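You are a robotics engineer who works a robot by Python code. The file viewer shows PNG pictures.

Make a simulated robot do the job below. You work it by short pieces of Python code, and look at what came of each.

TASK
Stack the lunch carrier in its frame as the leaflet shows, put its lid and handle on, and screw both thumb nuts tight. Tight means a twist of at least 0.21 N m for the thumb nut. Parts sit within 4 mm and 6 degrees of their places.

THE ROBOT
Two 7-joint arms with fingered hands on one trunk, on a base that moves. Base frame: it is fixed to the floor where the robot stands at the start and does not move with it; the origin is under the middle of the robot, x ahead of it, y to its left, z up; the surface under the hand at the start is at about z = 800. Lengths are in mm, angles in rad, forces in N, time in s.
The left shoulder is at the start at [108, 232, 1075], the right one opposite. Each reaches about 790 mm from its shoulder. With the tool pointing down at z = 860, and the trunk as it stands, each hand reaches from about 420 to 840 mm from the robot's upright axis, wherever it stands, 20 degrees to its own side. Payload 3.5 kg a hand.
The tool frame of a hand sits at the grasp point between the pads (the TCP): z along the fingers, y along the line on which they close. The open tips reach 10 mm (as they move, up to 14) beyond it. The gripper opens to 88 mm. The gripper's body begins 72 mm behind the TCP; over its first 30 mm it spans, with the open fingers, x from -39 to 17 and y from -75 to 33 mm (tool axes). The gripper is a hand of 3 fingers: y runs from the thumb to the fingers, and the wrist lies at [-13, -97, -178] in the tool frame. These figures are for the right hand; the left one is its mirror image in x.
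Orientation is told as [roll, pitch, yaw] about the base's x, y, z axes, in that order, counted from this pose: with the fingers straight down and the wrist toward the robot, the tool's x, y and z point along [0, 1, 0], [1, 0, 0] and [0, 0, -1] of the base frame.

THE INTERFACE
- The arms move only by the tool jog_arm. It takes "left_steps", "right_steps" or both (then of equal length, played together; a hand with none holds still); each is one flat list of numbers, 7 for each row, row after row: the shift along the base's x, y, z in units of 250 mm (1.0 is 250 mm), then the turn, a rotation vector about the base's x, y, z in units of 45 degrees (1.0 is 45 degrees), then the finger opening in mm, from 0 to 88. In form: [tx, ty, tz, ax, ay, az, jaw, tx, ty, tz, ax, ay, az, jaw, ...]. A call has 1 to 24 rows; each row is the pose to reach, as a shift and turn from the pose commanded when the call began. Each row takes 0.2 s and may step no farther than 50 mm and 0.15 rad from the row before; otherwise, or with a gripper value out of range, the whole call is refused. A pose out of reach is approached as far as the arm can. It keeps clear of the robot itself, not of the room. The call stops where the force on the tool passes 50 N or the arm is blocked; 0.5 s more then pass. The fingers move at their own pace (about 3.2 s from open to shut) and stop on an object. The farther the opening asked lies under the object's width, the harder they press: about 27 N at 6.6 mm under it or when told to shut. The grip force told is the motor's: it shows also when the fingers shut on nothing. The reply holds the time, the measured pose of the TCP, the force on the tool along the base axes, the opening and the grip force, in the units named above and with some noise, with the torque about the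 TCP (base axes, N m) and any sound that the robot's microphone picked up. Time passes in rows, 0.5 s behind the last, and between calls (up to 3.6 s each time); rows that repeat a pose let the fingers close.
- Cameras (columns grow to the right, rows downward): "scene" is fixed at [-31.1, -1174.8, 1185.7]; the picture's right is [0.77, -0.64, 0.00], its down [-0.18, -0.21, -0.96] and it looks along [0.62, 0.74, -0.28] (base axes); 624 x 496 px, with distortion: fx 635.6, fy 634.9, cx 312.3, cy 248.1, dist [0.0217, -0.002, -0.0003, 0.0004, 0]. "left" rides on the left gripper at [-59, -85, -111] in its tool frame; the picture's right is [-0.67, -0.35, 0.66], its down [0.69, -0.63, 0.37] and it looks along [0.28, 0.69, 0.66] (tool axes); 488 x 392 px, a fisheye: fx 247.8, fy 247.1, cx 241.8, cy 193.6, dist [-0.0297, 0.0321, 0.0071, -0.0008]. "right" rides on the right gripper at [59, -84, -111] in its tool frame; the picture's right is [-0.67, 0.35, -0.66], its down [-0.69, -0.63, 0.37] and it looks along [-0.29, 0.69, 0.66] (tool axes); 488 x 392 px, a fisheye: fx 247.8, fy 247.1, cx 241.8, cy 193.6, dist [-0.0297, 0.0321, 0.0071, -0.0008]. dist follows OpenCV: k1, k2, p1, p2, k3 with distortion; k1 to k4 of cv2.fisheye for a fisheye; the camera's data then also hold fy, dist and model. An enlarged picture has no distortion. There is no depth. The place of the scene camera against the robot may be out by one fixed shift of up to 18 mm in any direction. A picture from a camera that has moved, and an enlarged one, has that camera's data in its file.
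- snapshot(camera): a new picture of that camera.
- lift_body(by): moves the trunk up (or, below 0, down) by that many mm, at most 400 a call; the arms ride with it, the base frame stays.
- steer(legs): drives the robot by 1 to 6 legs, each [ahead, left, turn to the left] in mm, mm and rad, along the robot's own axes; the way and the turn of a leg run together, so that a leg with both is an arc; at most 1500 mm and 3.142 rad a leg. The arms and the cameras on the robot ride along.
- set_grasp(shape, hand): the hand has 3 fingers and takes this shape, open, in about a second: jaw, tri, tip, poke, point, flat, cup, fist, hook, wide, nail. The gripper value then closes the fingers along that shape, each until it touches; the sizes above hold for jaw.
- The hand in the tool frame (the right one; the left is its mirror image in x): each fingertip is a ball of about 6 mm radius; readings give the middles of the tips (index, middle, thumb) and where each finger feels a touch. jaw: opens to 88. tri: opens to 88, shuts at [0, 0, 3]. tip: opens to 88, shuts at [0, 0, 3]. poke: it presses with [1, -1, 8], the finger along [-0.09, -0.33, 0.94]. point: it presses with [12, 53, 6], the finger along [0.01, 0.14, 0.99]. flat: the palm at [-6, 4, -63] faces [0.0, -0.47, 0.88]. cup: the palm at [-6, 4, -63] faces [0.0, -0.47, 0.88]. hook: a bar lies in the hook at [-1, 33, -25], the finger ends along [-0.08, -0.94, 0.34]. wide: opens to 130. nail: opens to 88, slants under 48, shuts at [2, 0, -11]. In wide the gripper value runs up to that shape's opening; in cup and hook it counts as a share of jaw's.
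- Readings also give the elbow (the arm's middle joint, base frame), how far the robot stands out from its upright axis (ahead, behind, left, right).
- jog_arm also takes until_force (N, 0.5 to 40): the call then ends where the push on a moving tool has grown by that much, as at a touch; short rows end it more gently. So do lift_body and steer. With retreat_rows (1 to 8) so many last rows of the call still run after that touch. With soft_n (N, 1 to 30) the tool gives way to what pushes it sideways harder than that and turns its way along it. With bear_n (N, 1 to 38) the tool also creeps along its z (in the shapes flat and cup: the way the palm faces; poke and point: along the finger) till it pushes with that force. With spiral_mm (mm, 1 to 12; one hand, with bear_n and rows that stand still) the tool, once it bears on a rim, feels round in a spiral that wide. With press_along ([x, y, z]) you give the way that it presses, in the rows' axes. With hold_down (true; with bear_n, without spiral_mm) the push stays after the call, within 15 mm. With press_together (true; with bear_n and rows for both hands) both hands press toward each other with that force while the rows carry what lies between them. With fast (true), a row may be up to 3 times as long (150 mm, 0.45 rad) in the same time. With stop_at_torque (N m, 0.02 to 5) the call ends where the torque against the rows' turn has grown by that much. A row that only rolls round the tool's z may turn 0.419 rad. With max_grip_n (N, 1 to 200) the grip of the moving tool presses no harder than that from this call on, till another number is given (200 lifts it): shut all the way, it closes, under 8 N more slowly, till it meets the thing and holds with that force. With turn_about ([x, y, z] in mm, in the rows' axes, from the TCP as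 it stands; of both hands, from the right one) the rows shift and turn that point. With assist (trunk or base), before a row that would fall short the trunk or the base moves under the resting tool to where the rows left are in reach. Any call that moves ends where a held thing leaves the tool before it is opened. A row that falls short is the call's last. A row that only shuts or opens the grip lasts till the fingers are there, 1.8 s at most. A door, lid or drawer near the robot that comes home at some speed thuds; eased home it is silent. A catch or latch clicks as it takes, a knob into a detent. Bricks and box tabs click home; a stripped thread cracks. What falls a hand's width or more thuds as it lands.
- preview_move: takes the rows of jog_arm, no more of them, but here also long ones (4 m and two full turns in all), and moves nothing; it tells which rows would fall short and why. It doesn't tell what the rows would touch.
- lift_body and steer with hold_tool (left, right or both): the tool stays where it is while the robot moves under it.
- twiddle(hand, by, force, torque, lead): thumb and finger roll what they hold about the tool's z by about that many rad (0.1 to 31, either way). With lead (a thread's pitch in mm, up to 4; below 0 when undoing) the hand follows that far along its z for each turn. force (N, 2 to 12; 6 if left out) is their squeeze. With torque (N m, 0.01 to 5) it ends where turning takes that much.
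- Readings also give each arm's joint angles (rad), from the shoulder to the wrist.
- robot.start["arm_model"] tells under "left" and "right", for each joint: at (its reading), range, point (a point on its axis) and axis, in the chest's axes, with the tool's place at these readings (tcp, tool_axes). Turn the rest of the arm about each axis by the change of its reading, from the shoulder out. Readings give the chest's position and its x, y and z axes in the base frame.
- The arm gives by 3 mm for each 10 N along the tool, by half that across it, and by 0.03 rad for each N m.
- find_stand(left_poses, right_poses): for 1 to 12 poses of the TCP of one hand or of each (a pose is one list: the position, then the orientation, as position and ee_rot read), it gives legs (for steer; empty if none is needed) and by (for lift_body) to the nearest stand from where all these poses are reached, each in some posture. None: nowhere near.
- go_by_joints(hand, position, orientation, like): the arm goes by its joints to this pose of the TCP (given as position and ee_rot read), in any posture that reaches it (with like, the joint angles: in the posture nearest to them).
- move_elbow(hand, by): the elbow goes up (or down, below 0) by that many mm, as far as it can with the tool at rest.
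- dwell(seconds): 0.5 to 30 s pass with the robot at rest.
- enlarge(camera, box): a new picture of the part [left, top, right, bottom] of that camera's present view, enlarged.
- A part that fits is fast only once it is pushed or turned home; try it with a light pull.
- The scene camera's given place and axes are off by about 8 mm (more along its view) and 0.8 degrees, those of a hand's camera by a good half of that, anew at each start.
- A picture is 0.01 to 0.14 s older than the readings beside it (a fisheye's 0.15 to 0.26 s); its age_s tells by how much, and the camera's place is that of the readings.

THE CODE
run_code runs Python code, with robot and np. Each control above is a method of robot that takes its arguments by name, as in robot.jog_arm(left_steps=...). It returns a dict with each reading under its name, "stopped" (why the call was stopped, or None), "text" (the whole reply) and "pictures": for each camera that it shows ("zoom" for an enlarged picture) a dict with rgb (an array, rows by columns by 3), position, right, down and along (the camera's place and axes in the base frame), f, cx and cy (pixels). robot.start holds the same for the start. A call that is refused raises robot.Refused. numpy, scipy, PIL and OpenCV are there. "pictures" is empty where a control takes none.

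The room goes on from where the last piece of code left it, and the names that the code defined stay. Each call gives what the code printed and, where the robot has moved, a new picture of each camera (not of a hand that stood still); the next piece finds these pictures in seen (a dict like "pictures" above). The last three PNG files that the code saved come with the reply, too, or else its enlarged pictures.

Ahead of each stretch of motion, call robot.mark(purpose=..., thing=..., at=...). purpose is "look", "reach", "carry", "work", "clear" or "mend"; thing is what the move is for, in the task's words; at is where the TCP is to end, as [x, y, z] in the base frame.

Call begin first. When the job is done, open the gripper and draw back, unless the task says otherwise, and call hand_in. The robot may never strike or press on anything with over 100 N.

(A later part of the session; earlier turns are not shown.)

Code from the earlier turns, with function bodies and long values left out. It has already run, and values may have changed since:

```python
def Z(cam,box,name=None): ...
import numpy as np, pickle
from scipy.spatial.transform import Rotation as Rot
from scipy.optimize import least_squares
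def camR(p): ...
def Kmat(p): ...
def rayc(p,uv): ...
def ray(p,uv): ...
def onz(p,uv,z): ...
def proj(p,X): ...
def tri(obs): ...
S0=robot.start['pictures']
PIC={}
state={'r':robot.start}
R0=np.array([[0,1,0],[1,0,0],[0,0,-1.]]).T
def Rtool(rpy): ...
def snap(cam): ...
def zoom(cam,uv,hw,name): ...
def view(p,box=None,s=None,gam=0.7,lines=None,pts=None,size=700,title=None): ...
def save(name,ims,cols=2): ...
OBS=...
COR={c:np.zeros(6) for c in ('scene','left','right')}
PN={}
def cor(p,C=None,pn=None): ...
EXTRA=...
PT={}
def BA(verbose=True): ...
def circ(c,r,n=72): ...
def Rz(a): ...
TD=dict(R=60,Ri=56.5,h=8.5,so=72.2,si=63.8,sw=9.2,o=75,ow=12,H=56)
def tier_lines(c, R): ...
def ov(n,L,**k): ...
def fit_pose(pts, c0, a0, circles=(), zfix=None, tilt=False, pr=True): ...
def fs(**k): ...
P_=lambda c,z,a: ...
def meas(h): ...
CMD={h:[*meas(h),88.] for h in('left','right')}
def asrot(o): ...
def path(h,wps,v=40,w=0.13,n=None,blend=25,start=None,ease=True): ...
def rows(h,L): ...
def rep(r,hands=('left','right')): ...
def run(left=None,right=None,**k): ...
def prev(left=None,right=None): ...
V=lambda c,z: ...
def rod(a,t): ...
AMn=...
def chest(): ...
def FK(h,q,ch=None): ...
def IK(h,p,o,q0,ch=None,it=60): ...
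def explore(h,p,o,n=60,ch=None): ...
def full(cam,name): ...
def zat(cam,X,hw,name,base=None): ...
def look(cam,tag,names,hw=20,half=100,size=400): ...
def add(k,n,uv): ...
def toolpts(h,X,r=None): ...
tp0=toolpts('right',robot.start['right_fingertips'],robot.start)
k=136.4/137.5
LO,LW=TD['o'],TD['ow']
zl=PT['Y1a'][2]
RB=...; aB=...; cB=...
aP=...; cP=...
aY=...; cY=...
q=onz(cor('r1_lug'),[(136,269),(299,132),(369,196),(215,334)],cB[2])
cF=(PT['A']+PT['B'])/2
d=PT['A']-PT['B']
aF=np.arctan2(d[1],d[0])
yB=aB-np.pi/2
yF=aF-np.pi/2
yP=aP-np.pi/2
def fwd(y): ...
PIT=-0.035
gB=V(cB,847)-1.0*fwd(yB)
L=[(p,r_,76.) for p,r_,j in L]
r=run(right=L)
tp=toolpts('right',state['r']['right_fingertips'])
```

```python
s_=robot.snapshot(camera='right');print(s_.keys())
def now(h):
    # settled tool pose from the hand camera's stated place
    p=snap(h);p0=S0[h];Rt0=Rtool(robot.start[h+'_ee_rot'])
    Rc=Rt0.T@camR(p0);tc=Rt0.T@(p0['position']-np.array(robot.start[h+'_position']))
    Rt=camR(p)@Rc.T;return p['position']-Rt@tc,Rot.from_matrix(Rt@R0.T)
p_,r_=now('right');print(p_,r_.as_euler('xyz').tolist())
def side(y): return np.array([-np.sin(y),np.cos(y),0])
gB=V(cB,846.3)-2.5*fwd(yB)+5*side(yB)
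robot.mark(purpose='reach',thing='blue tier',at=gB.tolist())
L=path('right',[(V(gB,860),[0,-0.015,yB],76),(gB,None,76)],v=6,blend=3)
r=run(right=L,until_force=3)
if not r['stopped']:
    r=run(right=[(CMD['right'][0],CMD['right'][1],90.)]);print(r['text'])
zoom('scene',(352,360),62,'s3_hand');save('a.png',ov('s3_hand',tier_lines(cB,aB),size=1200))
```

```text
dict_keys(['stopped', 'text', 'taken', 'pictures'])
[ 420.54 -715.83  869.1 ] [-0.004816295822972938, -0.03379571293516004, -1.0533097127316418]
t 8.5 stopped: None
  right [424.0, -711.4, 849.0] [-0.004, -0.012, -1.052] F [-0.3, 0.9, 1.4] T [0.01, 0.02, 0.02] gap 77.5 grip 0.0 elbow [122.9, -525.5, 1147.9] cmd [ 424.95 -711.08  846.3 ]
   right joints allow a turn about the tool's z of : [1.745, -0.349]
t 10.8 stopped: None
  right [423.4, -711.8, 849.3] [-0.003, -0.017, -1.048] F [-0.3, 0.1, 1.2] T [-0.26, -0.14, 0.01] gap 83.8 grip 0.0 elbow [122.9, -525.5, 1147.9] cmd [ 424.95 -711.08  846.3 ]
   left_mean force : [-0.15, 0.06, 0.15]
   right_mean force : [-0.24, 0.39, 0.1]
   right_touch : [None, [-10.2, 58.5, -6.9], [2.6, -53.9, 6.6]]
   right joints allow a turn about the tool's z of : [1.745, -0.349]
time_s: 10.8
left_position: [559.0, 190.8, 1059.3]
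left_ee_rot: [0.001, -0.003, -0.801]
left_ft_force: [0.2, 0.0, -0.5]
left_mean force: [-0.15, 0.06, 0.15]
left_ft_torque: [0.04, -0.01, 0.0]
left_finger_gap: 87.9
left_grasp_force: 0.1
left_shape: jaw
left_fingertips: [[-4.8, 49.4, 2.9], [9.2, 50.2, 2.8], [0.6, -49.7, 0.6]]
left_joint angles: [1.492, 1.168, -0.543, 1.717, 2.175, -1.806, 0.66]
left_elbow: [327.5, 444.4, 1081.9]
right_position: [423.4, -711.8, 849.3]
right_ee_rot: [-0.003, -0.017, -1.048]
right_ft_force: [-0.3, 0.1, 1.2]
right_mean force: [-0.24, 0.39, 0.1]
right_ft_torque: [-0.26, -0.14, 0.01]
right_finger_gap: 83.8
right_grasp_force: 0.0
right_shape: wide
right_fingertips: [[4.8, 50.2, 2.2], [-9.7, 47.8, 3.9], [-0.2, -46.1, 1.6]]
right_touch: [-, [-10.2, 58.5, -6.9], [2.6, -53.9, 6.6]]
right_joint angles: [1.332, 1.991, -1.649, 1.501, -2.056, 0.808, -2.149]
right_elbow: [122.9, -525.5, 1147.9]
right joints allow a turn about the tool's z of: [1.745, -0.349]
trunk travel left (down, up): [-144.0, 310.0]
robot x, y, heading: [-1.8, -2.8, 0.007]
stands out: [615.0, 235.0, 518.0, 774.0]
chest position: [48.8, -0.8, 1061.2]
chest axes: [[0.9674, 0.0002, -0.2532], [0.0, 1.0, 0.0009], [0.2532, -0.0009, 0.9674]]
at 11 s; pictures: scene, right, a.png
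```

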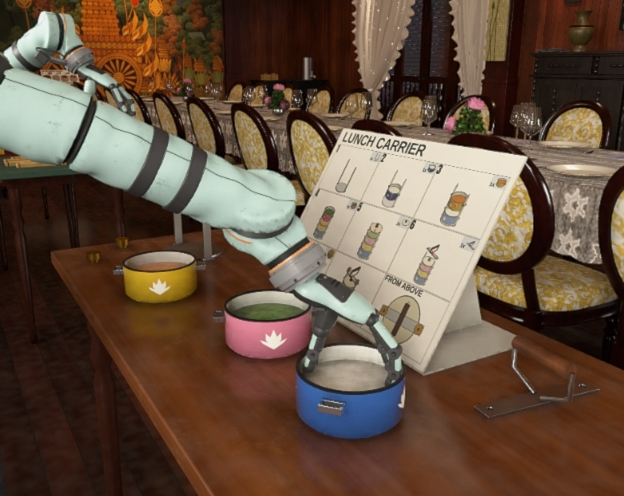

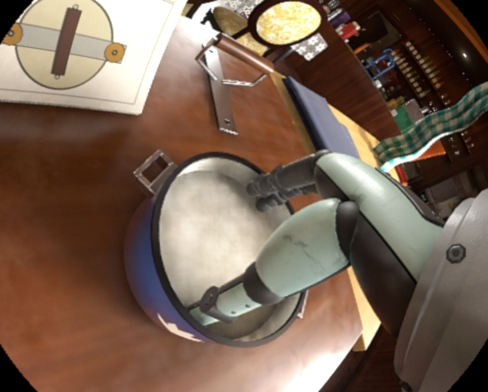

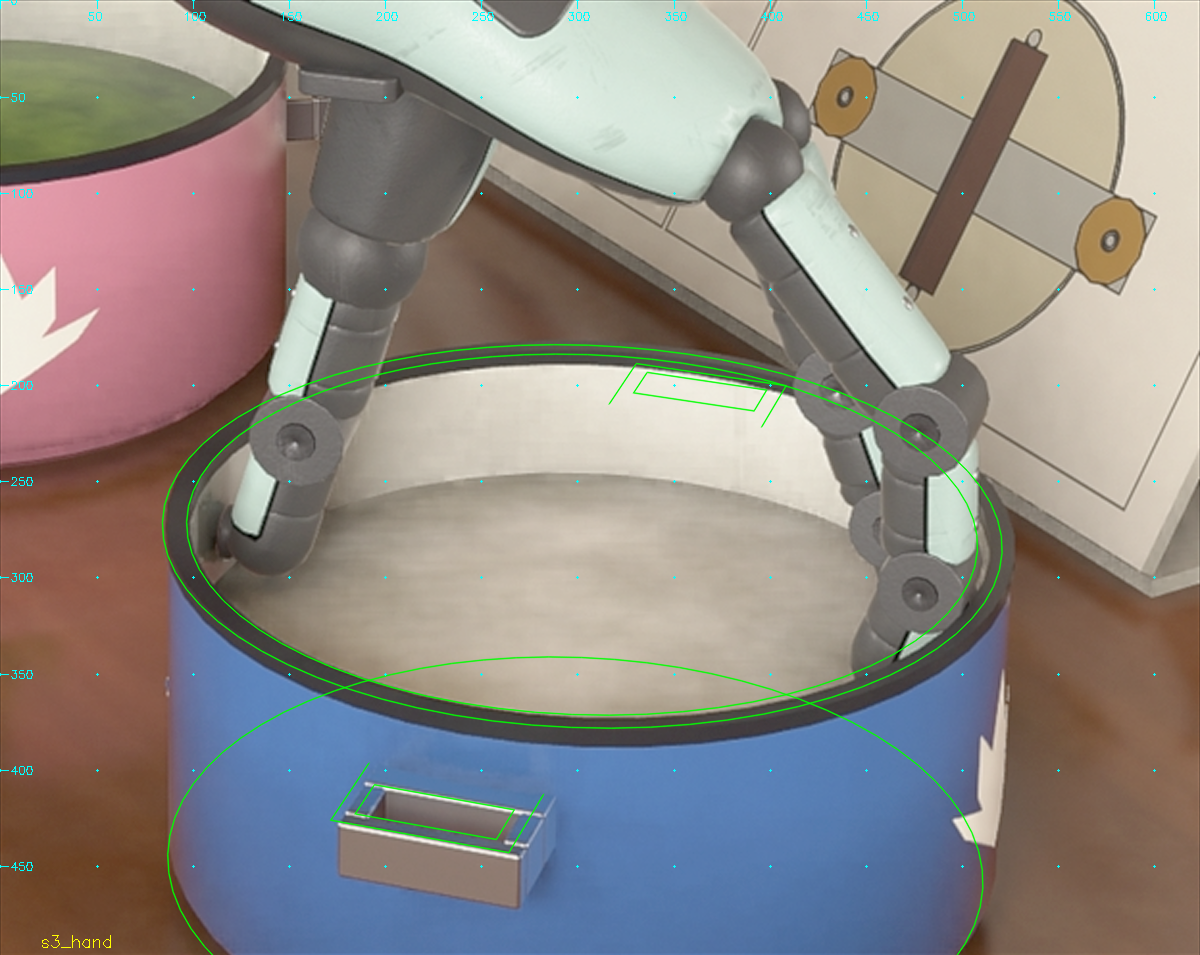

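```python
robot.mark(purpose='carry',thing='blue tier',at=[float(cF[0]),float(cF[1]),853])
r=run(right=path('right',[(CMD['right'][0]+[0,0,15],None,None)],v=6));print(r.get('right_touch'),r['right_fingertips'])
p_,r_=now('right');print(p_,r_.as_euler('xyz').tolist())
zoom('scene',(352,370),58,'s4');save('a.png',ov('s4',tier_lines(cB+[.7,-1.3,p_[2]-849.3],aB),size=1200))
```

```text
t 12.4 stopped: None
  right [422.8, -710.5, 865.1] [-0.003, -0.013, -1.051] F [-0.9, -0.1, -0.5] T [0.01, 0.01, -0.05] gap 91.2 grip 0.1 elbow [116.0, -528.5, 1154.7] cmd [ 424.95 -711.08  861.3 ]
   right joints allow a turn about the tool's z of : [1.745, -0.349]
None [[4.8, 50.2, 2.2], [-11.3, 63.9, -2.5], [1.9, -62.5, -4.2]]
[ 424.91 -710.93  862.72] [-0.00355702109234568, -0.014523439658388204, -1.0514525484284545]
at 12 s; pictures: scene, right, a.png
```

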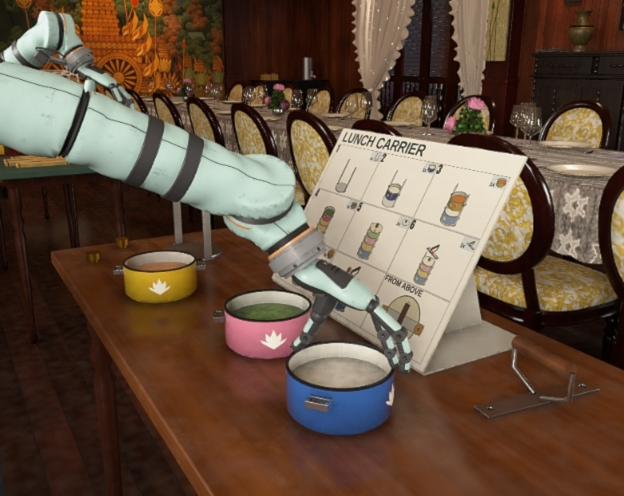

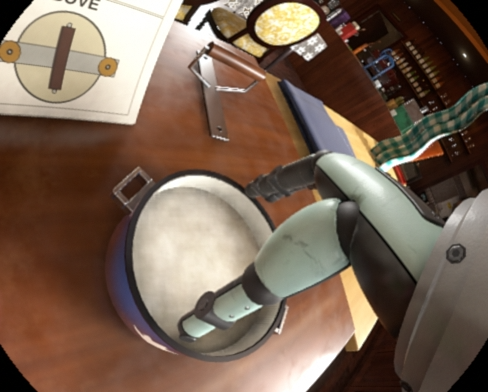

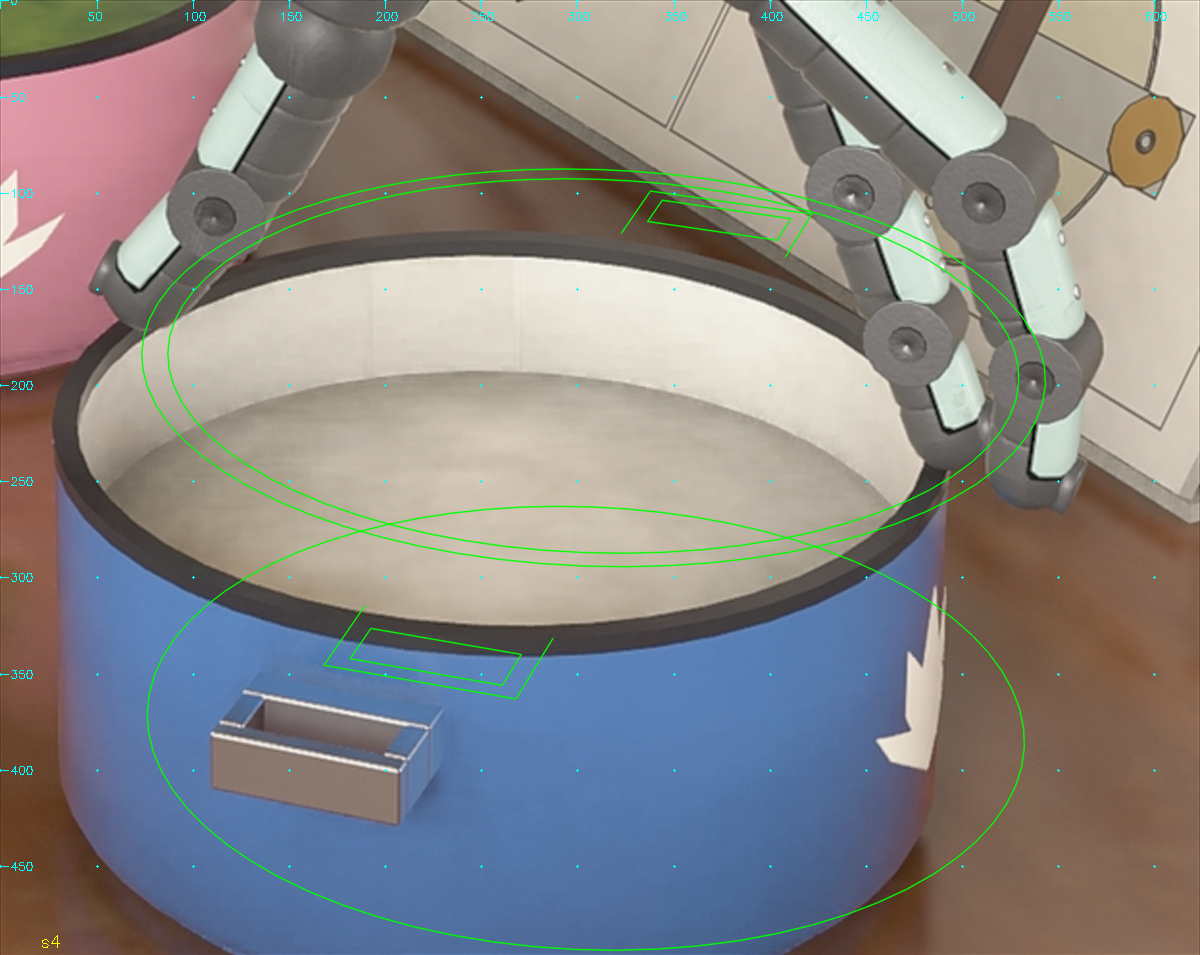

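```python
print(r['text'][-600:])
cB,RB,aB=fit_pose([('s4',(-LO,LW,0),(109,381)),('s4',(-LO,-LW,0),(208,401))],cB,aB,circles=[('s4',TD['R'],TD['h'],[(27,220),(250,120)])],zfix=846.4)
zat('right',cB+RB@[68,0,0],28,'r4_lug');zat('right',cB+RB@[-68,0,0],28,'r4_lug2')
save('a.png',[ov(n,tier_lines(cB,aB)) for n in('r4_lug','r4_lug2')])
yB=aB-np.pi/2;PIT=-0.3
def gp(c,y,z): return V(c,z)-58.3*fwd(y)
r=prev(right=[(gp(cB,yB,875),[0,PIT,yB],30),(gp(cB,yB,845),[0,PIT,yB],30),(gp(cB,yB,950),[0,PIT,yB],30),([430,-400,1020],[0,PIT,-.6],30),(gp(cF,yF,1050),[0,PIT,yF],30),(gp(cF,yF,848),[0,PIT,yF],30)])
for nm,p,o_ in [('blue',gp(cB,yB,845),yB),('ftop',gp(cF,yF,1050),yF),('flow',gp(cF,yF,848),yF),('Y-80',gp(cY,-1.4,845),-1.4),('Y-100',gp(cY,-1.75,845),-1.75),('P-100',gp(cP,-1.75,845),-1.75),('P-120',gp(cP,yP,845),yP),('f+35',gp(cF,.61,1050),.61),('f+35',gp(cF,.61,900),.61)]:
    print(nm);explore('right',p,[0,PIT,o_],40)
```

```text
t_ft_torque: [0.01, 0.01, -0.05]
right_finger_gap: 91.2
right_grasp_force: 0.1
right_shape: wide
right_fingertips: [[4.8, 50.2, 2.2], [-11.3, 63.9, -2.5], [1.9, -62.5, -4.2]]
right_joint angles: [1.346, 2.011, -1.618, 1.503, -2.035, 0.853, -2.21]
right_elbow: [116.0, -528.5, 1154.7]
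right joints allow a turn about the tool's z of: [1.745, -0.349]
trunk travel left (down, up): [-144.0, 310.0]
robot x, y, heading: [-1.8, -2.8, 0.007]
stands out: [614.0, 235.0, 518.0, 783.0]
chest position: [48.5, -0.5, 1061.2]
chest axes: [[0.9675, 0.0002, -0.2528], [0.0, 1.0, 0.0006], [0.2528, -0.0006, 0.9675]]
fit [ 417.59 -703.94  846.4 ] yaw,tilts [28.74  0.   -0.  ] rms 0.23 max 0.53
right hand would fall short: row 5, 6 (row 5: joint 2 at its end (1 is at the shoulder); short by 124.0 mm and 0.157 rad; another posture of the arm reaches the last pose; with assist the robot looks for a place from which the rows are in reach)
right fingertips at the last pose, as now bent (base frame): [[607.0, -39.0, 864.0], [616.0, -56.0, 871.0], [497.0, -33.0, 836.0]]
blue
   margin 0.54 [ 0.13  0.68  0.77  1.97  0.68 -1.77  1.14] elbow [  85.41 -443.5   828.34] wr [ 308.69 -531.68  986.15]
   margin 0.52 [0.85 0.22 1.34 2.   2.35 1.66 2.3 ] elbow [ 278.53 -299.65  819.44] wr [ 308.66 -531.67  986.16]
   margin 0.06 [ 2.33  0.93  2.5   1.96  0.01 -0.76 -2.27] elbow [ 333.16 -369.46 1221.98] wr [ 308.67 -531.69  986.17]
   margin 0.05 [ 0.04  0.77  0.71  1.96  2.8   1.74 -2.96] elbow [  65.22 -463.7   849.64] wr [ 308.68 -531.69  986.16]
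ftop
   margin 0.57 [ 1.86  0.79 -1.04  1.94  1.65 -2.22  2.26] elbow [ 391.96 -320.34 1126.36] wr [ 412.45  -41.19 1191.1 ]
   margin 0.45 [ 2.44  0.89 -1.76  1.95 -2.42  1.54 -1.83] elbow [ 333.05 -307.66 1263.51] wr [ 412.49  -41.22 1191.17]
   margin 0.02 [ 1.69  0.67 -0.81  1.94  2.84  2.5  -2.82] elbow [ 402.16 -302.24 1071.65] wr [ 412.5   -41.21 1191.16]
   margin 0.00 [ 1.33 -0.14 -0.1   1.91  1.42  2.86  2.13] elbow [ 349.25 -122.42  922.94] wr [ 412.48  -41.21 1191.16]
flow
   margin 0.56 [ 0.87  0.16 -0.54  1.96  0.49 -2.12  1.5 ] elbow [ 288.27 -236.5   818.98] wr [412.49 -41.2  989.15]
   margin 0.16 [ 2.47  0.38 -2.41  1.97 -2.62  1.1  -0.85] elbow [ 354.88 -169.27 1239.81] wr [412.45 -41.21 989.18]
   margin 0.11 [ 1.35  0.65 -1.13  1.98  2.75  2.07 -2.33] elbow [ 377.88 -325.49  965.8 ] wr [412.47 -41.25 989.21]
   margin 0.03 [ 0.66 -0.37 -0.19  1.94  1.97  1.75  2.83] elbow [ 202.2  -104.67  803.99] wr [412.48 -41.2  989.16]
   margin 0.00 [ 0.66 -0.4  -0.17  1.94 -0.12 -1.72  0.73] elbow [198.62 -98.27 806.03] wr [412.49 -41.19 989.15]
Y-80
   margin 0.53 [ 2.17  0.58 -2.03  1.97 -2.26  2.22 -0.86] elbow [ 392.52 -240.62 1175.46] wr [403.86 -24.82 986.16]
Y-100
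   margin 0.45 [ 2.18  0.52 -2.12  1.69 -1.98  2.19 -0.83] elbow [ 393.28 -222.88 1173.34] wr [474.71 -20.72 986.17]
   margin 0.09 [ 2.05  0.58 -1.94  1.69  2.77 -2.46 -2.2 ] elbow [ 401.31 -249.54 1143.62] wr [474.69 -20.72 986.16]
P-100
   margin 0.29 [ 2.03  1.29 -2.2   1.85 -2.58  2.12 -1.21] elbow [ 307.45 -441.35 1160.94] wr [ 490.06 -304.83  986.16]
   margin 0.24 [ 0.77  0.15  0.37  1.83 -0.04 -2.62  1.97] elbow [ 269.89 -261.91  806.64] wr [ 490.04 -304.81  986.14]
   margin 0.24 [ 1.76  1.37 -1.84  1.86  2.08 -2.4  -2.77] elbow [ 294.51 -464.96 1122.8 ] wr [ 490.02 -304.83  986.17]
   margin 0.13 [ 2.18 -0.15  2.44  1.84  0.24  0.59 -1.85] elbow [ 366.21  -80.57 1116.21] wr [ 490.01 -304.83  986.17]
   margin 0.11 [ 0.76  0.2   0.33  1.83  0.13 -2.75  2.12] elbow [ 267.43 -276.47  806.8 ] wr [ 490.05 -304.82  986.15]
   margin 0.02 [0.78 0.12 0.39 1.83 0.96 2.57 2.99] elbow [ 271.04 -255.48  806.9 ] wr [ 490.05 -304.82  986.16]
P-120
   margin 0.37 [ 1.1  -0.03  0.79  1.51 -0.7  -2.31  1.95] elbow [ 330.92 -195.88  863.72] wr [ 556.7  -324.54  986.16]
   margin 0.18 [ 1.65 -0.23  1.67  1.52  0.55  1.5  -2.31] elbow [ 368.36 -107.86  980.11] wr [ 556.82 -324.59  986.15]
   margin 0.04 [ 2.15  0.07  2.53  1.5  -0.2   1.1  -1.59] elbow [ 390.25 -139.43 1129.24] wr [ 556.81 -324.67  986.17]
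   margin 0.01 [ 1.59  1.25 -1.58  1.52  2.57 -2.85 -2.34] elbow [ 318.2  -449.99 1085.63] wr [ 556.81 -324.66  986.16]
   margin 0.00 [0.97 0.15 0.51 1.5  0.55 2.85 3.  ] elbow [ 317.55 -250.26  845.6 ] wr [ 556.8  -324.65  986.16]
f+35
   margin 0.58 [ 1.29  0.56 -0.19  1.94  1.55 -2.08  1.05] elbow [ 376.76 -320.65  958.76] wr [ 456.78 -171.91 1191.15]
   margin 0.22 [ 1.67  1.14 -0.93  1.96 -2.26  1.25 -2.78] elbow [ 340.17 -422.02 1111.28] wr [ 456.79 -171.92 1191.16]
   margin 0.03 [ 2.84 -0.37  2.51  1.95 -0.59 -1.57 -1.12] elbow [ 232.92    5.01 1224.57] wr [ 456.76 -171.91 1191.17]
   margin 0.02 [ 2.83 -0.38  2.5   1.95  1.63  1.59  1.09] elbow [ 233.72    6.9  1220.54] wr [ 456.63 -171.94 1191.27]
   margin 0.00 [ 1.33  0.73 -0.33  1.94 -2.77  1.87  3.  ] elbow [ 372.34 -358.17  989.39] wr [ 456.79 -171.92 1191.16]
f+35
   margin 0.49 [ 1.    0.75 -0.5   2.02  1.17 -1.46  0.88] elbow [ 319.43 -388.09  911.  ] wr [ 456.78 -171.91 1041.15]
   margin 0.25 [ 1.85  1.17 -1.66  2.04 -2.62  0.71 -2.07] elbow [ 339.12 -417.28 1133.28] wr [ 456.77 -171.91 1041.16]
   margin 0.05 [0.85 0.01 0.06 2.01 2.81 2.04 2.24] elbow [ 281.97 -207.86  815.99] wr [ 456.75 -171.92 1041.14]
   margin 0.02 [ 2.5   0.84 -2.54  2.02  2.84  0.47 -0.64] elbow [ 333.51 -304.95 1263.98] wr [ 456.71 -171.86 1041.16]
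at 12 s; pictures: scene, a.png
```

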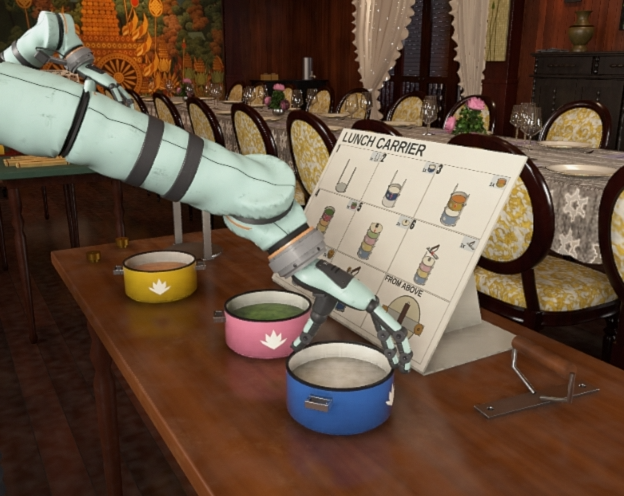

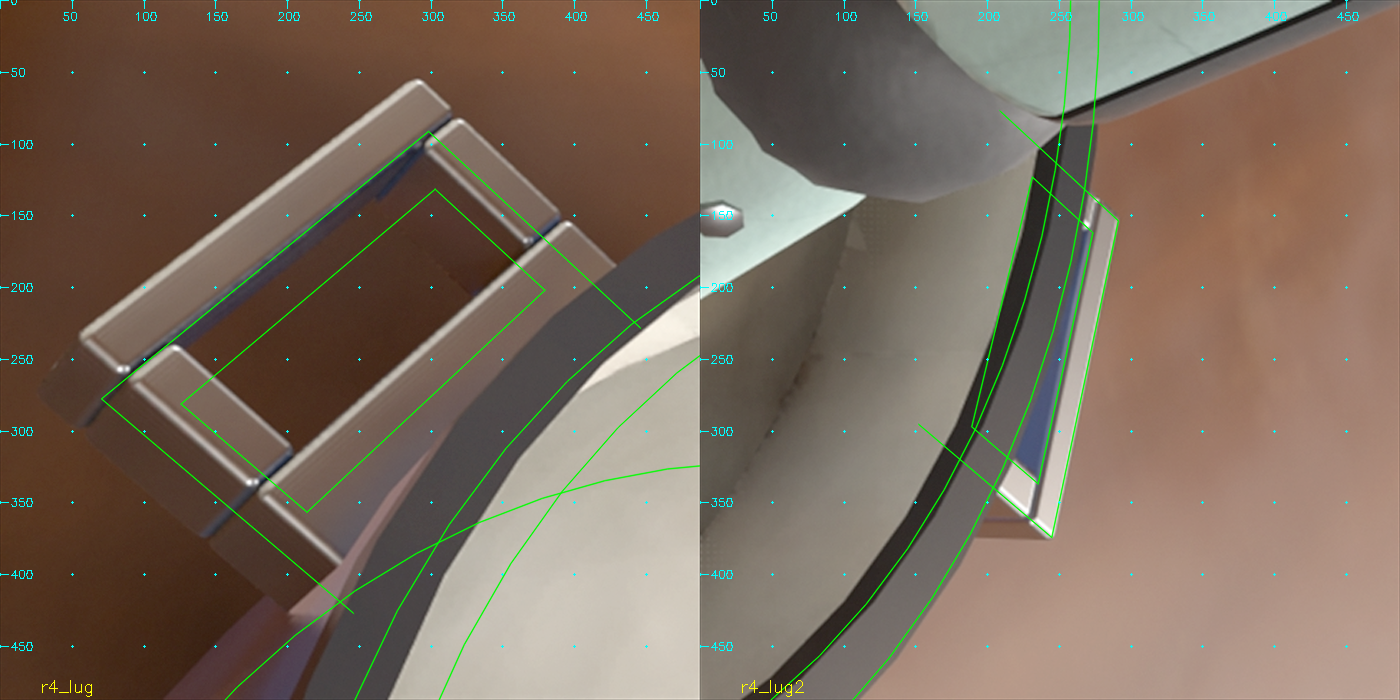

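```python
import io,contextlib
def pv(h,L):
    r=robot.preview_move(**{h+'_steps':rows(h,[(np.array(p,float),asrot(o),j) for p,o,j in L])});return r['text'].split('\n')[0][:170]
for PIT in(-.2,-.3,-.42):
  for off in (-.7,-.5,-.3,-.15,0,.2,.4,.6):
    a,b=yB+off,yF+off
    print(PIT,off,pv('right',[(gp(cB,a,885),[0,PIT,a],30),(gp(cB,a,845),[0,PIT,a],30),(gp(cB,a,950),[0,PIT,a],30),(gp([490,-400],(a+b)/2,1020),[0,PIT,(a+b)/2],30),(gp(cF,b,1050),[0,PIT,b],30),(gp(cF,b,848),[0,PIT,b],30)]))
zoom('scene',(345,385),54,'s5');zat('right',cB+RB@[68,0,0],28,'r5_lug');zat('right',cB+RB@[-68,0,0],28,'r5_lug2')
save('a.png',[ov(n,tier_lines(cB,aB),s=1) for n in('s5','r5_lug','r5_lug2')],3)
print(now('right')[0],PIC['r4_lug']['position'],PIC['r4_lug2']['position'],PIC['r5_lug']['position'])
```

```text
-0.2 -0.7 every row is in reach
-0.2 -0.5 right hand would fall short: row 5, 6 (row 5: joint 2, 5 at its end (1 is at the shoulder); short by 241.0 mm and 0.349 rad; another posture of the arm reaches the last p
-0.2 -0.3 every row is in reach
-0.2 -0.15 every row is in reach
-0.2 0 every row is in reach
-0.2 0.2 every row is in reach
-0.2 0.4 every row is in reach
-0.2 0.6 right hand would fall short: row 4, 5, 6 (row 4: joint 2, 5 at its end (1 is at the shoulder); short by 220.0 mm and 0.367 rad; another posture of the arm reaches the las
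-0.3 -0.7 right hand would fall short: row 5, 6 (row 5: joint 2, 5 at its end (1 is at the shoulder); short by 300.0 mm and 0.401 rad; another posture of the arm reaches the last p
-0.3 -0.5 right hand would fall short: row 5, 6 (row 5: joint 2, 5 at its end (1 is at the shoulder); short by 251.0 mm and 0.349 rad; another posture of the arm reaches the last p
-0.3 -0.3 right hand would fall short: row 5, 6 (row 5: joint 2 at its end (1 is at the shoulder); short by 202.0 mm and 0.279 rad; another posture of the arm reaches the last pose
-0.3 -0.15 every row is in reach
-0.3 0 right hand would fall short: row 5, 6 (row 5: joint 2 at its end (1 is at the shoulder); short by 125.0 mm and 0.175 rad; another posture of the arm reaches the last pose
-0.3 0.2 every row is in reach
-0.3 0.4 right hand would fall short: row 6 (row 6: joint 5 at its end (1 is at the shoulder); short by 40.0 mm and 0.0 rad; another posture of the arm reaches the last pose; with
-0.3 0.6 every row is in reach
-0.42 -0.7 right hand would fall short: row 5, 6 (row 5: joint 2, 5 at its end (1 is at the shoulder); short by 325.0 mm and 0.454 rad; another posture of the arm reaches the last p
-0.42 -0.5 right hand would fall short: row 5, 6 (row 5: joint 2, 5 at its end (1 is at the shoulder); short by 271.0 mm and 0.367 rad; another posture of the arm reaches the last p
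-0.42 -0.3 right hand would fall short: row 5, 6 (row 5: joint 2, 5 at its end (1 is at the shoulder); short by 213.0 mm and 0.297 rad; another posture of the arm reaches the last p
-0.42 -0.15 right hand would fall short: row 5, 6 (row 5: joint 2, 5 at its end (1 is at the shoulder); short by 169.0 mm and 0.227 rad; another posture of the arm reaches the last p
-0.42 0 right hand would fall short: row 1, 2, 3, 4, 5, 6 (row 1: joint 5 at its end (1 is at the shoulder); short by 10.0 mm and 0.052 rad; another posture of the arm reaches th
-0.42 0.2 right hand would fall short: row 1, 2, 3, 4, 5, 6 (row 1: joint 5 at its end (1 is at the shoulder); short by 14.0 mm and 0.087 rad; another posture of the arm reaches th
-0.42 0.4 right hand would fall short: row 5, 6 (row 5: joint 2, 4 at its end (1 is at the shoulder); short by 353.0 mm and 0.489 rad; another posture of the arm reaches the last p
-0.42 0.6 right hand would fall short: row 4, 6 (row 4: joint 2 at its end (1 is at the shoulder); short by 181.0 mm and 0.297 rad; another posture of the arm reaches the last pose
[ 424.91 -710.93  862.72] [ 431.8 -606.3  973.6] [ 431.8 -606.3  973.6] [ 431.8 -606.3  973.6]
at 12 s; pictures: scene, a.png
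```

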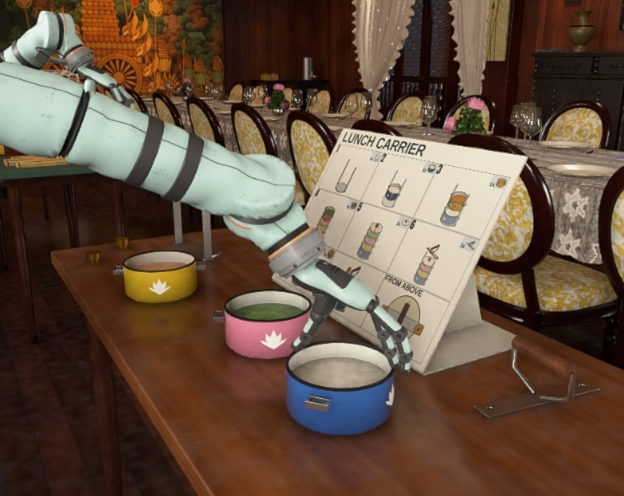

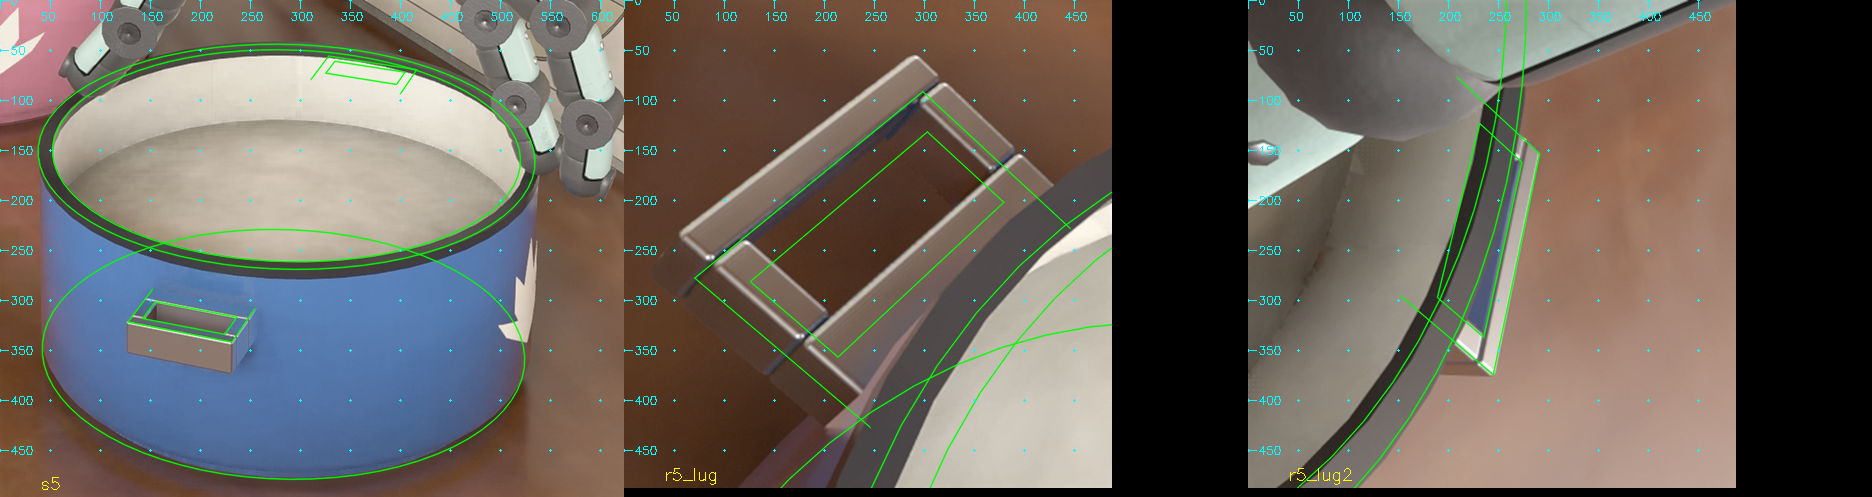

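```python
save('a.png',look('right','r5',['Lbr','Li2','Li1','H1']),4)
p_,r_=now('right');tp=np.array(state['r']['right_fingertips'])@(r_.as_matrix()@R0).T+p_
save('b.png',view('s4',pts=proj(cor('s4'),tp),s=1.5))
ob=[('s4',(-LO,LW,0),(109,381)),('s4',(-LO,-LW,0),(208,401)),('r5_lug',(LO,-LW,0),(292,55)),('r5_lug',(LO,LW,0),(55,234)),('r5_lug2',(-LO,-LW,0),(291,153)),('r5_lug2',(-LO,LW,0),(244,375))]
fit_pose(ob,cB,aB,circles=[('s4',TD['R'],TD['h'],[(27,220),(250,120)])]);fit_pose(ob,cB,aB,circles=[('s4',TD['R'],TD['h'],[(27,220),(250,120)])],tilt=True);fit_pose(ob[2:],cB,aB)
```

```text
r5_Lbr [261.95 258.93]
r5_Li2 [271.12 265.71]
r5_Li1 [202.91 406.33]
r5_H1 [249.42 249.26]
fit [ 419.06 -703.67  846.51] yaw,tilts [27.99  0.   -0.  ] rms 0.61 max 1.21
fit [ 418.88 -703.54  846.95] yaw,tilts [28.21 -0.71 -0.97] rms 0.57 max 1.26
fit [ 419.58 -702.46  848.59] yaw,tilts [28.  0.  0.] rms 0.06 max 0.10
at 12 s; pictures: a.png, b.png
```

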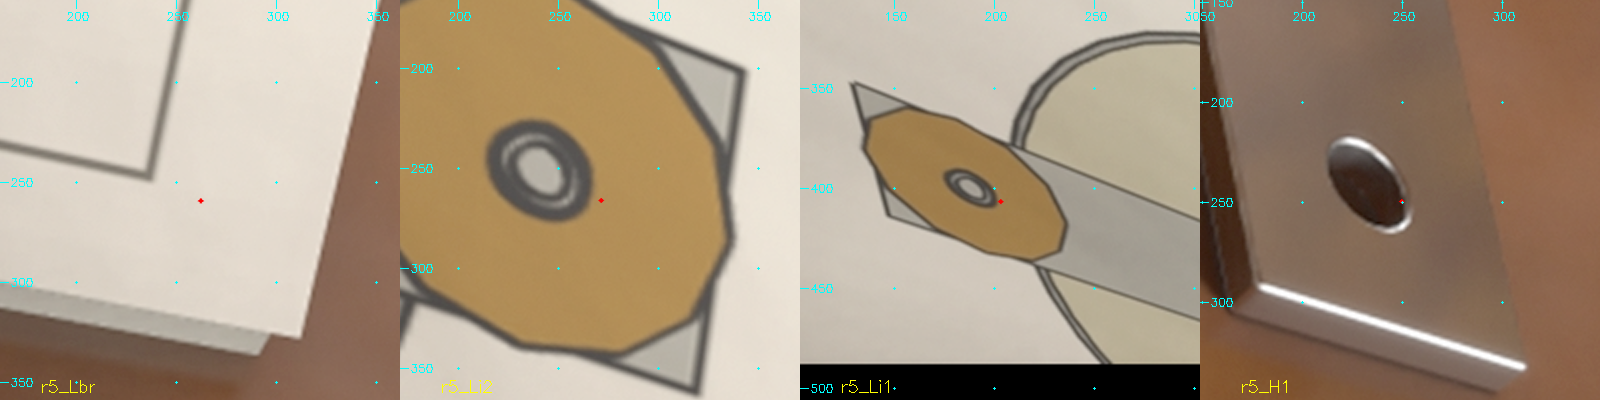

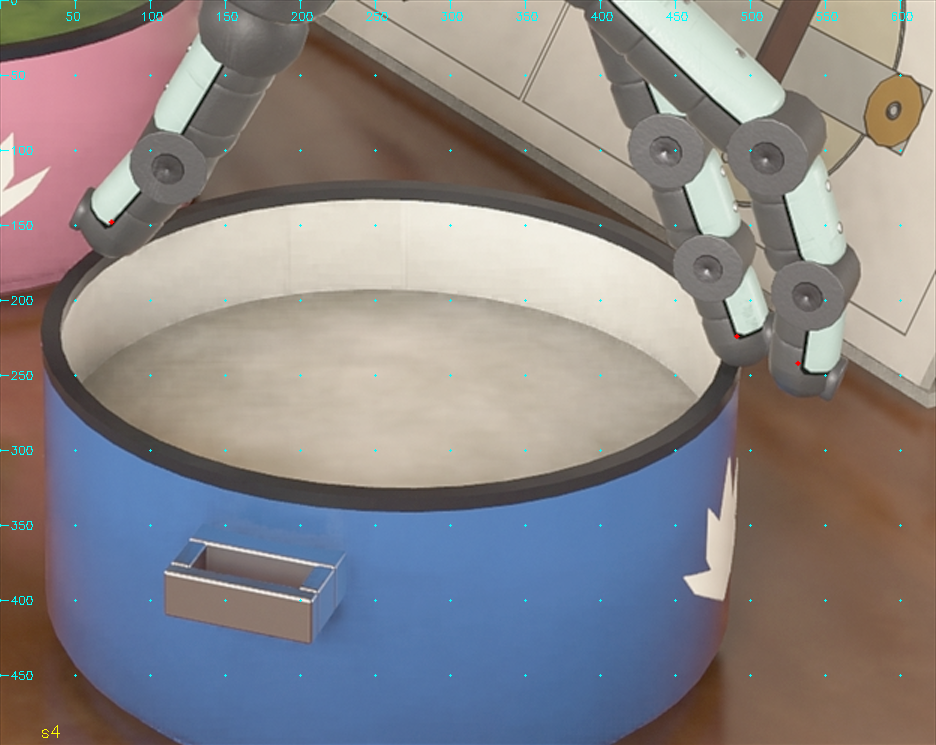

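```python
def toolof(p,h=None):
    h=h or p['cam'];p0=S0[h];Rt0=Rtool(robot.start[h+'_ee_rot'])
    Rc=Rt0.T@camR(p0);tc=Rt0.T@(p0['position']-np.array(robot.start[h+'_position']))
    Rt=camR(p)@Rc.T;return p['position']-Rt@tc,Rot.from_matrix(Rt@R0.T)
for h in('left','right'): print(h,Rtool(robot.start[h+'_ee_rot']).T@(S0[h]['position']-np.array(robot.start[h+'_position'])))
for n in ['r0_A','r1_Lbr','r1_lug','r5_H1','l0_A','l1_A']:
    p_,r_=toolof(PIC[n]);print(n,p_,np.round(r_.as_euler('xyz'),4).tolist(),PIC[n]['tcp'],PIC[n]['rpy'].tolist())
p_,r_=now('left');print(p_,np.round(r_.as_euler('xyz'),4).tolist())
for k,uv in dict(Lbr=(237,247.5),Li2=(240.5,251),Li1=(187.5,400),H1=(233.5,241.5)).items(): add(k,'r5_'+k,uv)
def resect(obs,pr=True,sp=3,sr=.004):
    # obs: (pic, X, uv) of one camera state; finds that state's own pose error
    p0=PIC[obs[0][0]];key=(p0['cam'],p0['t'])
    def f(e):
        r=[]
        for n,X,uv in obs:
            p=cor(n,pn={key:e});d=ray(p,uv)[0];v=X-p['position'];r+=list((v-d*(v@d))/0.15)
        return np.r_[r,e[:3]/sp,e[3:]/sr]
    s=least_squares(f,np.zeros(6),x_scale=[1,1,1,.003,.003,.003]);PN[key]=s.x
    if pr: print('shift(base)',camR(p0)@s.x[:3],'rot deg',np.degrees(camR(p0)@s.x[3:]),'res',np.abs(s.fun[:-6]).max()*.15)
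resect([(n,PT[k],uv) for k in OBS for n,uv in OBS[k] if n.startswith('r5_')]+[(n,cB+RB@np.array(m),uv) for n,m,uv in ob[4:]])
print({k:v for k,v in PN.items()})
save('a.png',look('left','l2',['A','B','n1','n2']),4)
```

```text
left [ -58.13  -85.64 -112.13]
right [  57.51  -85.8  -112.34]
r0_A [ 470.8 -304.1 1145. ] [0.001, 0.0, 0.0] [ 470.8 -304.1 1145. ] [0.001, 0.0, 0.0]
r1_Lbr [ 418.86 -719.99  886.81] [-0.0014, 0.0061, -1.0535] [ 419.2 -718.3  886.8] [0.0, 0.005, -1.051]
r1_lug [ 418.86 -719.99  886.81] [-0.0014, 0.0061, -1.0535] [ 419.2 -718.3  886.8] [0.0, 0.005, -1.051]
r5_H1 [ 424.91 -710.93  862.72] [-0.0036, -0.0145, -1.0515] [ 422.8 -710.5  865.1] [-0.003, -0.013, -1.051]
l0_A [ 541.5   86.1 1113.1] [-0.0, 0.002, 0.002] [ 541.5   86.1 1113.1] [0.0, 0.002, 0.002]
l1_A [ 557.52  191.25 1061.5 ] [0.0023, -0.0022, -0.8001] [ 558.6  190.9 1059.5] [0.001, -0.003, -0.801]
[ 557.48  191.46 1061.65] [0.0019, -0.002, -0.7999]
shift(base) [-1.26 -1.43 -1.21] rot deg [-0.17 -0.32 -0.24] res 0.25625212169076406
{('left', 0.0): array([-0.11, -0.04, -0.15,  0.  , -0.  , -0.  ]), ('right', 0.0): array([ 0.04, -0.05, -0.02,  0.  ,  0.  ,  0.  ]), ('left', 5.2): array([ 0.12,  0.03,  0.14, -0.  ,  0.  ,  0.  ]), ('right', 5.2): array([-0.04,  0.04,  0.02, -0.  , -0.  , -0.  ]), ('right', 12.4): array([0.62, 1.3 , 1.73, 0.  , 0.  , 0.01])}
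l2_A [240.27 254.04]
l2_B [228.71 261.51]
l2_n1 [231.25 241.7 ]
l2_n2 [219.19 259.02]
at 12 s; pictures: a.png
```

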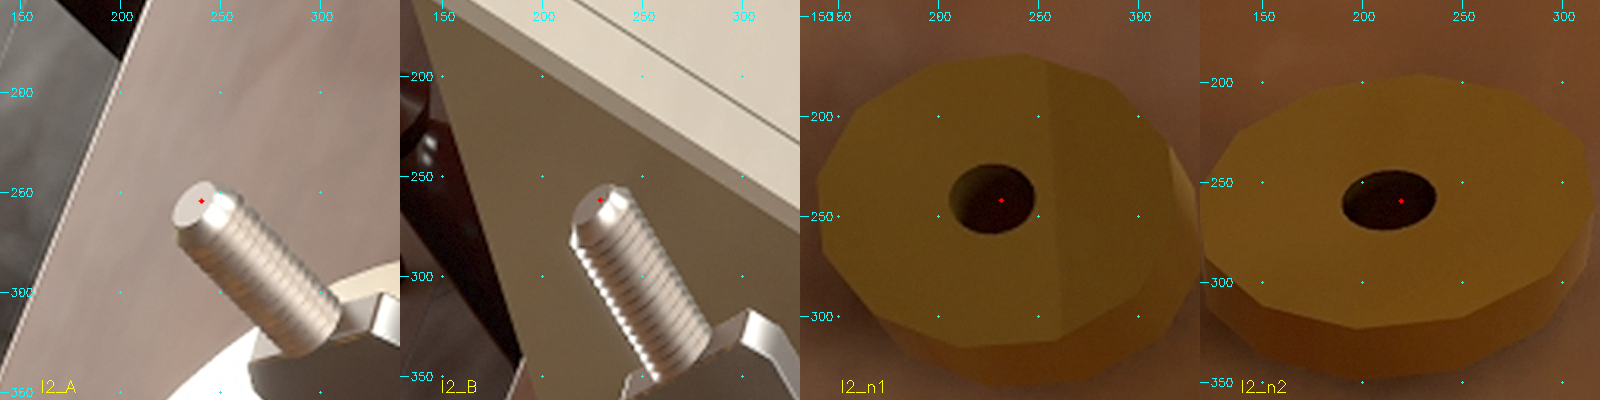

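```python
import inspect
def BA(verbose=True,SP=1.2,SR=.002):
    names=[k for k in OBS if len(OBS[k])>1];cams=['scene','left','right']
    sts=sorted({(PIC[n]['cam'],PIC[n]['t']) for k in names for n,_ in OBS[k] if PIC[n]['cam']!='scene'})
    x0=np.r_[np.concatenate([COR[c] for c in cams]),np.concatenate([PT[k] if k in PT else tri([(cor(n),uv) for n,uv in OBS[k]])[0] for k in names]),np.zeros(6*len(sts))]
    O=[(i,n,rayc(PIC[n],uv)[0],camR(PIC[n]),np.array(PIC[n]['position'],float)) for i,k in enumerate(names) for n,uv in OBS[k]]
    ii=np.array([o[0] for o in O]);D=np.array([o[2] for o in O]);RR=np.array([o[3] for o in O]);PP=np.array([o[4] for o in O])
    ci=np.array([cams.index(PIC[o[1]]['cam']) for o in O]);si=np.array([sts.index((PIC[o[1]]['cam'],PIC[o[1]]['t'])) if PIC[o[1]]['cam']!='scene' else len(sts) for o in O])
    sg=np.array([1.2/PIC[o[1]]['f']*o[2][2]**1.5 for o in O]);n=len(names)
    def f(x,raw=False):
        C=x[:18].reshape(3,6);P=x[18:18+3*n].reshape(-1,3);E=np.r_[x[18+3*n:].reshape(-1,6),np.zeros((1,6))]
        c=C[ci]+E[si]
        v=np.einsum('nji,nj->ni',RR,P[ii]-PP)-c[:,:3];v=Rot.from_rotvec(-c[:,3:]).apply(v);L=np.linalg.norm(v,axis=1)
        e=v/L[:,None]-D
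        if raw: return np.linalg.norm(e,axis=1)*L
        r=[(e/np.hypot(sg,0.1/L)[:,None]).ravel(),C[0]/[12,12,15,.012,.012,.012],C[1]/[3,3,4,.006,.006,.006],C[2]/[3,3,4,.006,.006,.006],(E[:-1]/[SP,SP,SP,SR,SR,SR]).ravel()]
        PD=dict(zip(names,P))
        for g in EXTRA: r.append(np.array(g(PD)))
        return np.concatenate(r)
    s=least_squares(f,x0,x_scale='jac',loss='soft_l1',f_scale=2)
    for i,c in enumerate(cams):
        COR[c]=s.x[6*i:6*i+6];print(c,COR[c][:3],np.degrees(COR[c][3:]))
    for j,st in enumerate(sts): PN[st]=s.x[18+3*n+6*j:24+3*n+6*j];print(st,PN[st][:3],np.degrees(PN[st][3:]))
    e=f(s.x,True)
    for i,k in enumerate(names):
        PT[k]=s.x[18+3*i:21+3*i]
        if verbose: print(k,PT[k],'res',e[ii==i])
    print('cost',s.cost)
OBS['tB1']=[x for x in OBS['tB1'] if x[0]!='r0_base']
EXTRA.append(lambda P:[(np.linalg.norm(P['A']-P['B'])-136)/0.5])
BA();print(np.linalg.norm(PT['A']-PT['B']))
def track(h,q,start,wps,ch=None,pr=True):
    st=start;mn=9;ez=9e9;ok_all=True
    for wp in wps:
        L=path(h,[wp],v=25,w=.08,start=st,ease=False)
        for p,o,j in L:
            q,ok=IK(h,p,o,q,ch);ok_all&=ok;rg=AMn[h]['rg'];mn=min(mn,np.min(np.minimum(q-rg[:,0],rg[:,1]-q)));P=FK(h,q,ch)[2];ez=min(ez,P[3][2])
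        st=L[-1]
        if pr: print('  ',ok,q,'elbow',P[3],'wr',P[5])
    return q,ok_all,mn,ez
s0=robot.start
track('left',s0['left_joint angles'],(np.array(s0['left_position']),asrot(0.),88),[([560,190,1060],-.8,88)])
track('right',s0['right_joint angles'],(np.array(s0['right_position']),asrot(0.),88),[([419,-718,960],-1.05,88),([419,-718,885],-1.05,88)]);
```

```text
scene [-0.35  7.11  8.86] [0.02 0.99 0.15]
left [ 1.79 -1.59 -3.39] [-0.17  0.46 -0.35]
right [-1.38 -4.82  2.93] [0.11 0.12 0.07]
('left', 0.0) [-0.07 -0.04 -0.75] [ 0.01 -0.02 -0.04]
('left', 5.2) [ 0.34 -0.2   0.44] [-0.03  0.06  0.01]
('right', 0.0) [-0.21 -0.76  0.15] [ 0.04  0.02 -0.01]
('right', 5.2) [-1.13 -0.24 -0.2 ] [ 0.02 -0.03 -0.01]
('right', 12.4) [1.12 0.36 0.3 ] [-0.04  0.02  0.03]
A [ 621.87   23.31 1012.89] res [0.15 0.05 0.08 0.05]
B [ 610.76 -112.6  1012.88] res [0.28 0.06 0.1  0.11]
n1 [523.15  86.01 817.09] res [0.11 0.09 0.07]
n2 [435.91  27.04 817.09] res [0.17 0.04 0.03]
knob [ 793.75 -123.44  834.7 ] res [0.08 0.21 0.2  0.43]
Lbl [ 631.79 -307.98  810.83] res [0.16 0.12 0.06]
Ltl [ 760.76 -332.27 1038.91] res [0.04 0.04]
Lbr [ 556.98 -704.35  810.83] res [0.05 0.18 0.05 0.04]
Li1 [ 594.92 -604.97  843.71] res [0.08 0.04 0.07]
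Li2 [ 581.04 -679.05  843.72] res [0.03 0.21 0.04 0.02]
H1 [ 542.81 -818.09  803.37] res [0.01 0.09 0.01 0.02]
tB1 [ 599.31 -115.27  802.67] res [0.57 0.27 0.15]
tB2 [ 622.3  -118.15  802.62] res [0.26 0.42]
Y1a [ 380.19 -195.53  846.38] res [0.01 0.  ]
Y2a [ 510.01 -270.47  846.38] res [0.18 0.07]
cost 12.455546262258906
136.360422041846
   True [ 1.5   1.15 -0.56  1.69  2.16 -1.81  0.65] elbow [ 330.27  438.37 1082.14] wr [ 501.62  268.26 1237.81]
   True [ 1.47  2.07 -1.47  1.42 -1.99  1.15 -2.56] elbow [ 100.03 -520.36 1163.7 ] wr [ 359.8  -640.24 1137.74]
   True [ 1.4   2.02 -1.63  1.45 -1.97  0.9  -2.34] elbow [ 113.79 -523.48 1154.21] wr [ 359.8  -640.25 1062.74]
at 12 s; pictures: none, as the robot has not moved
```

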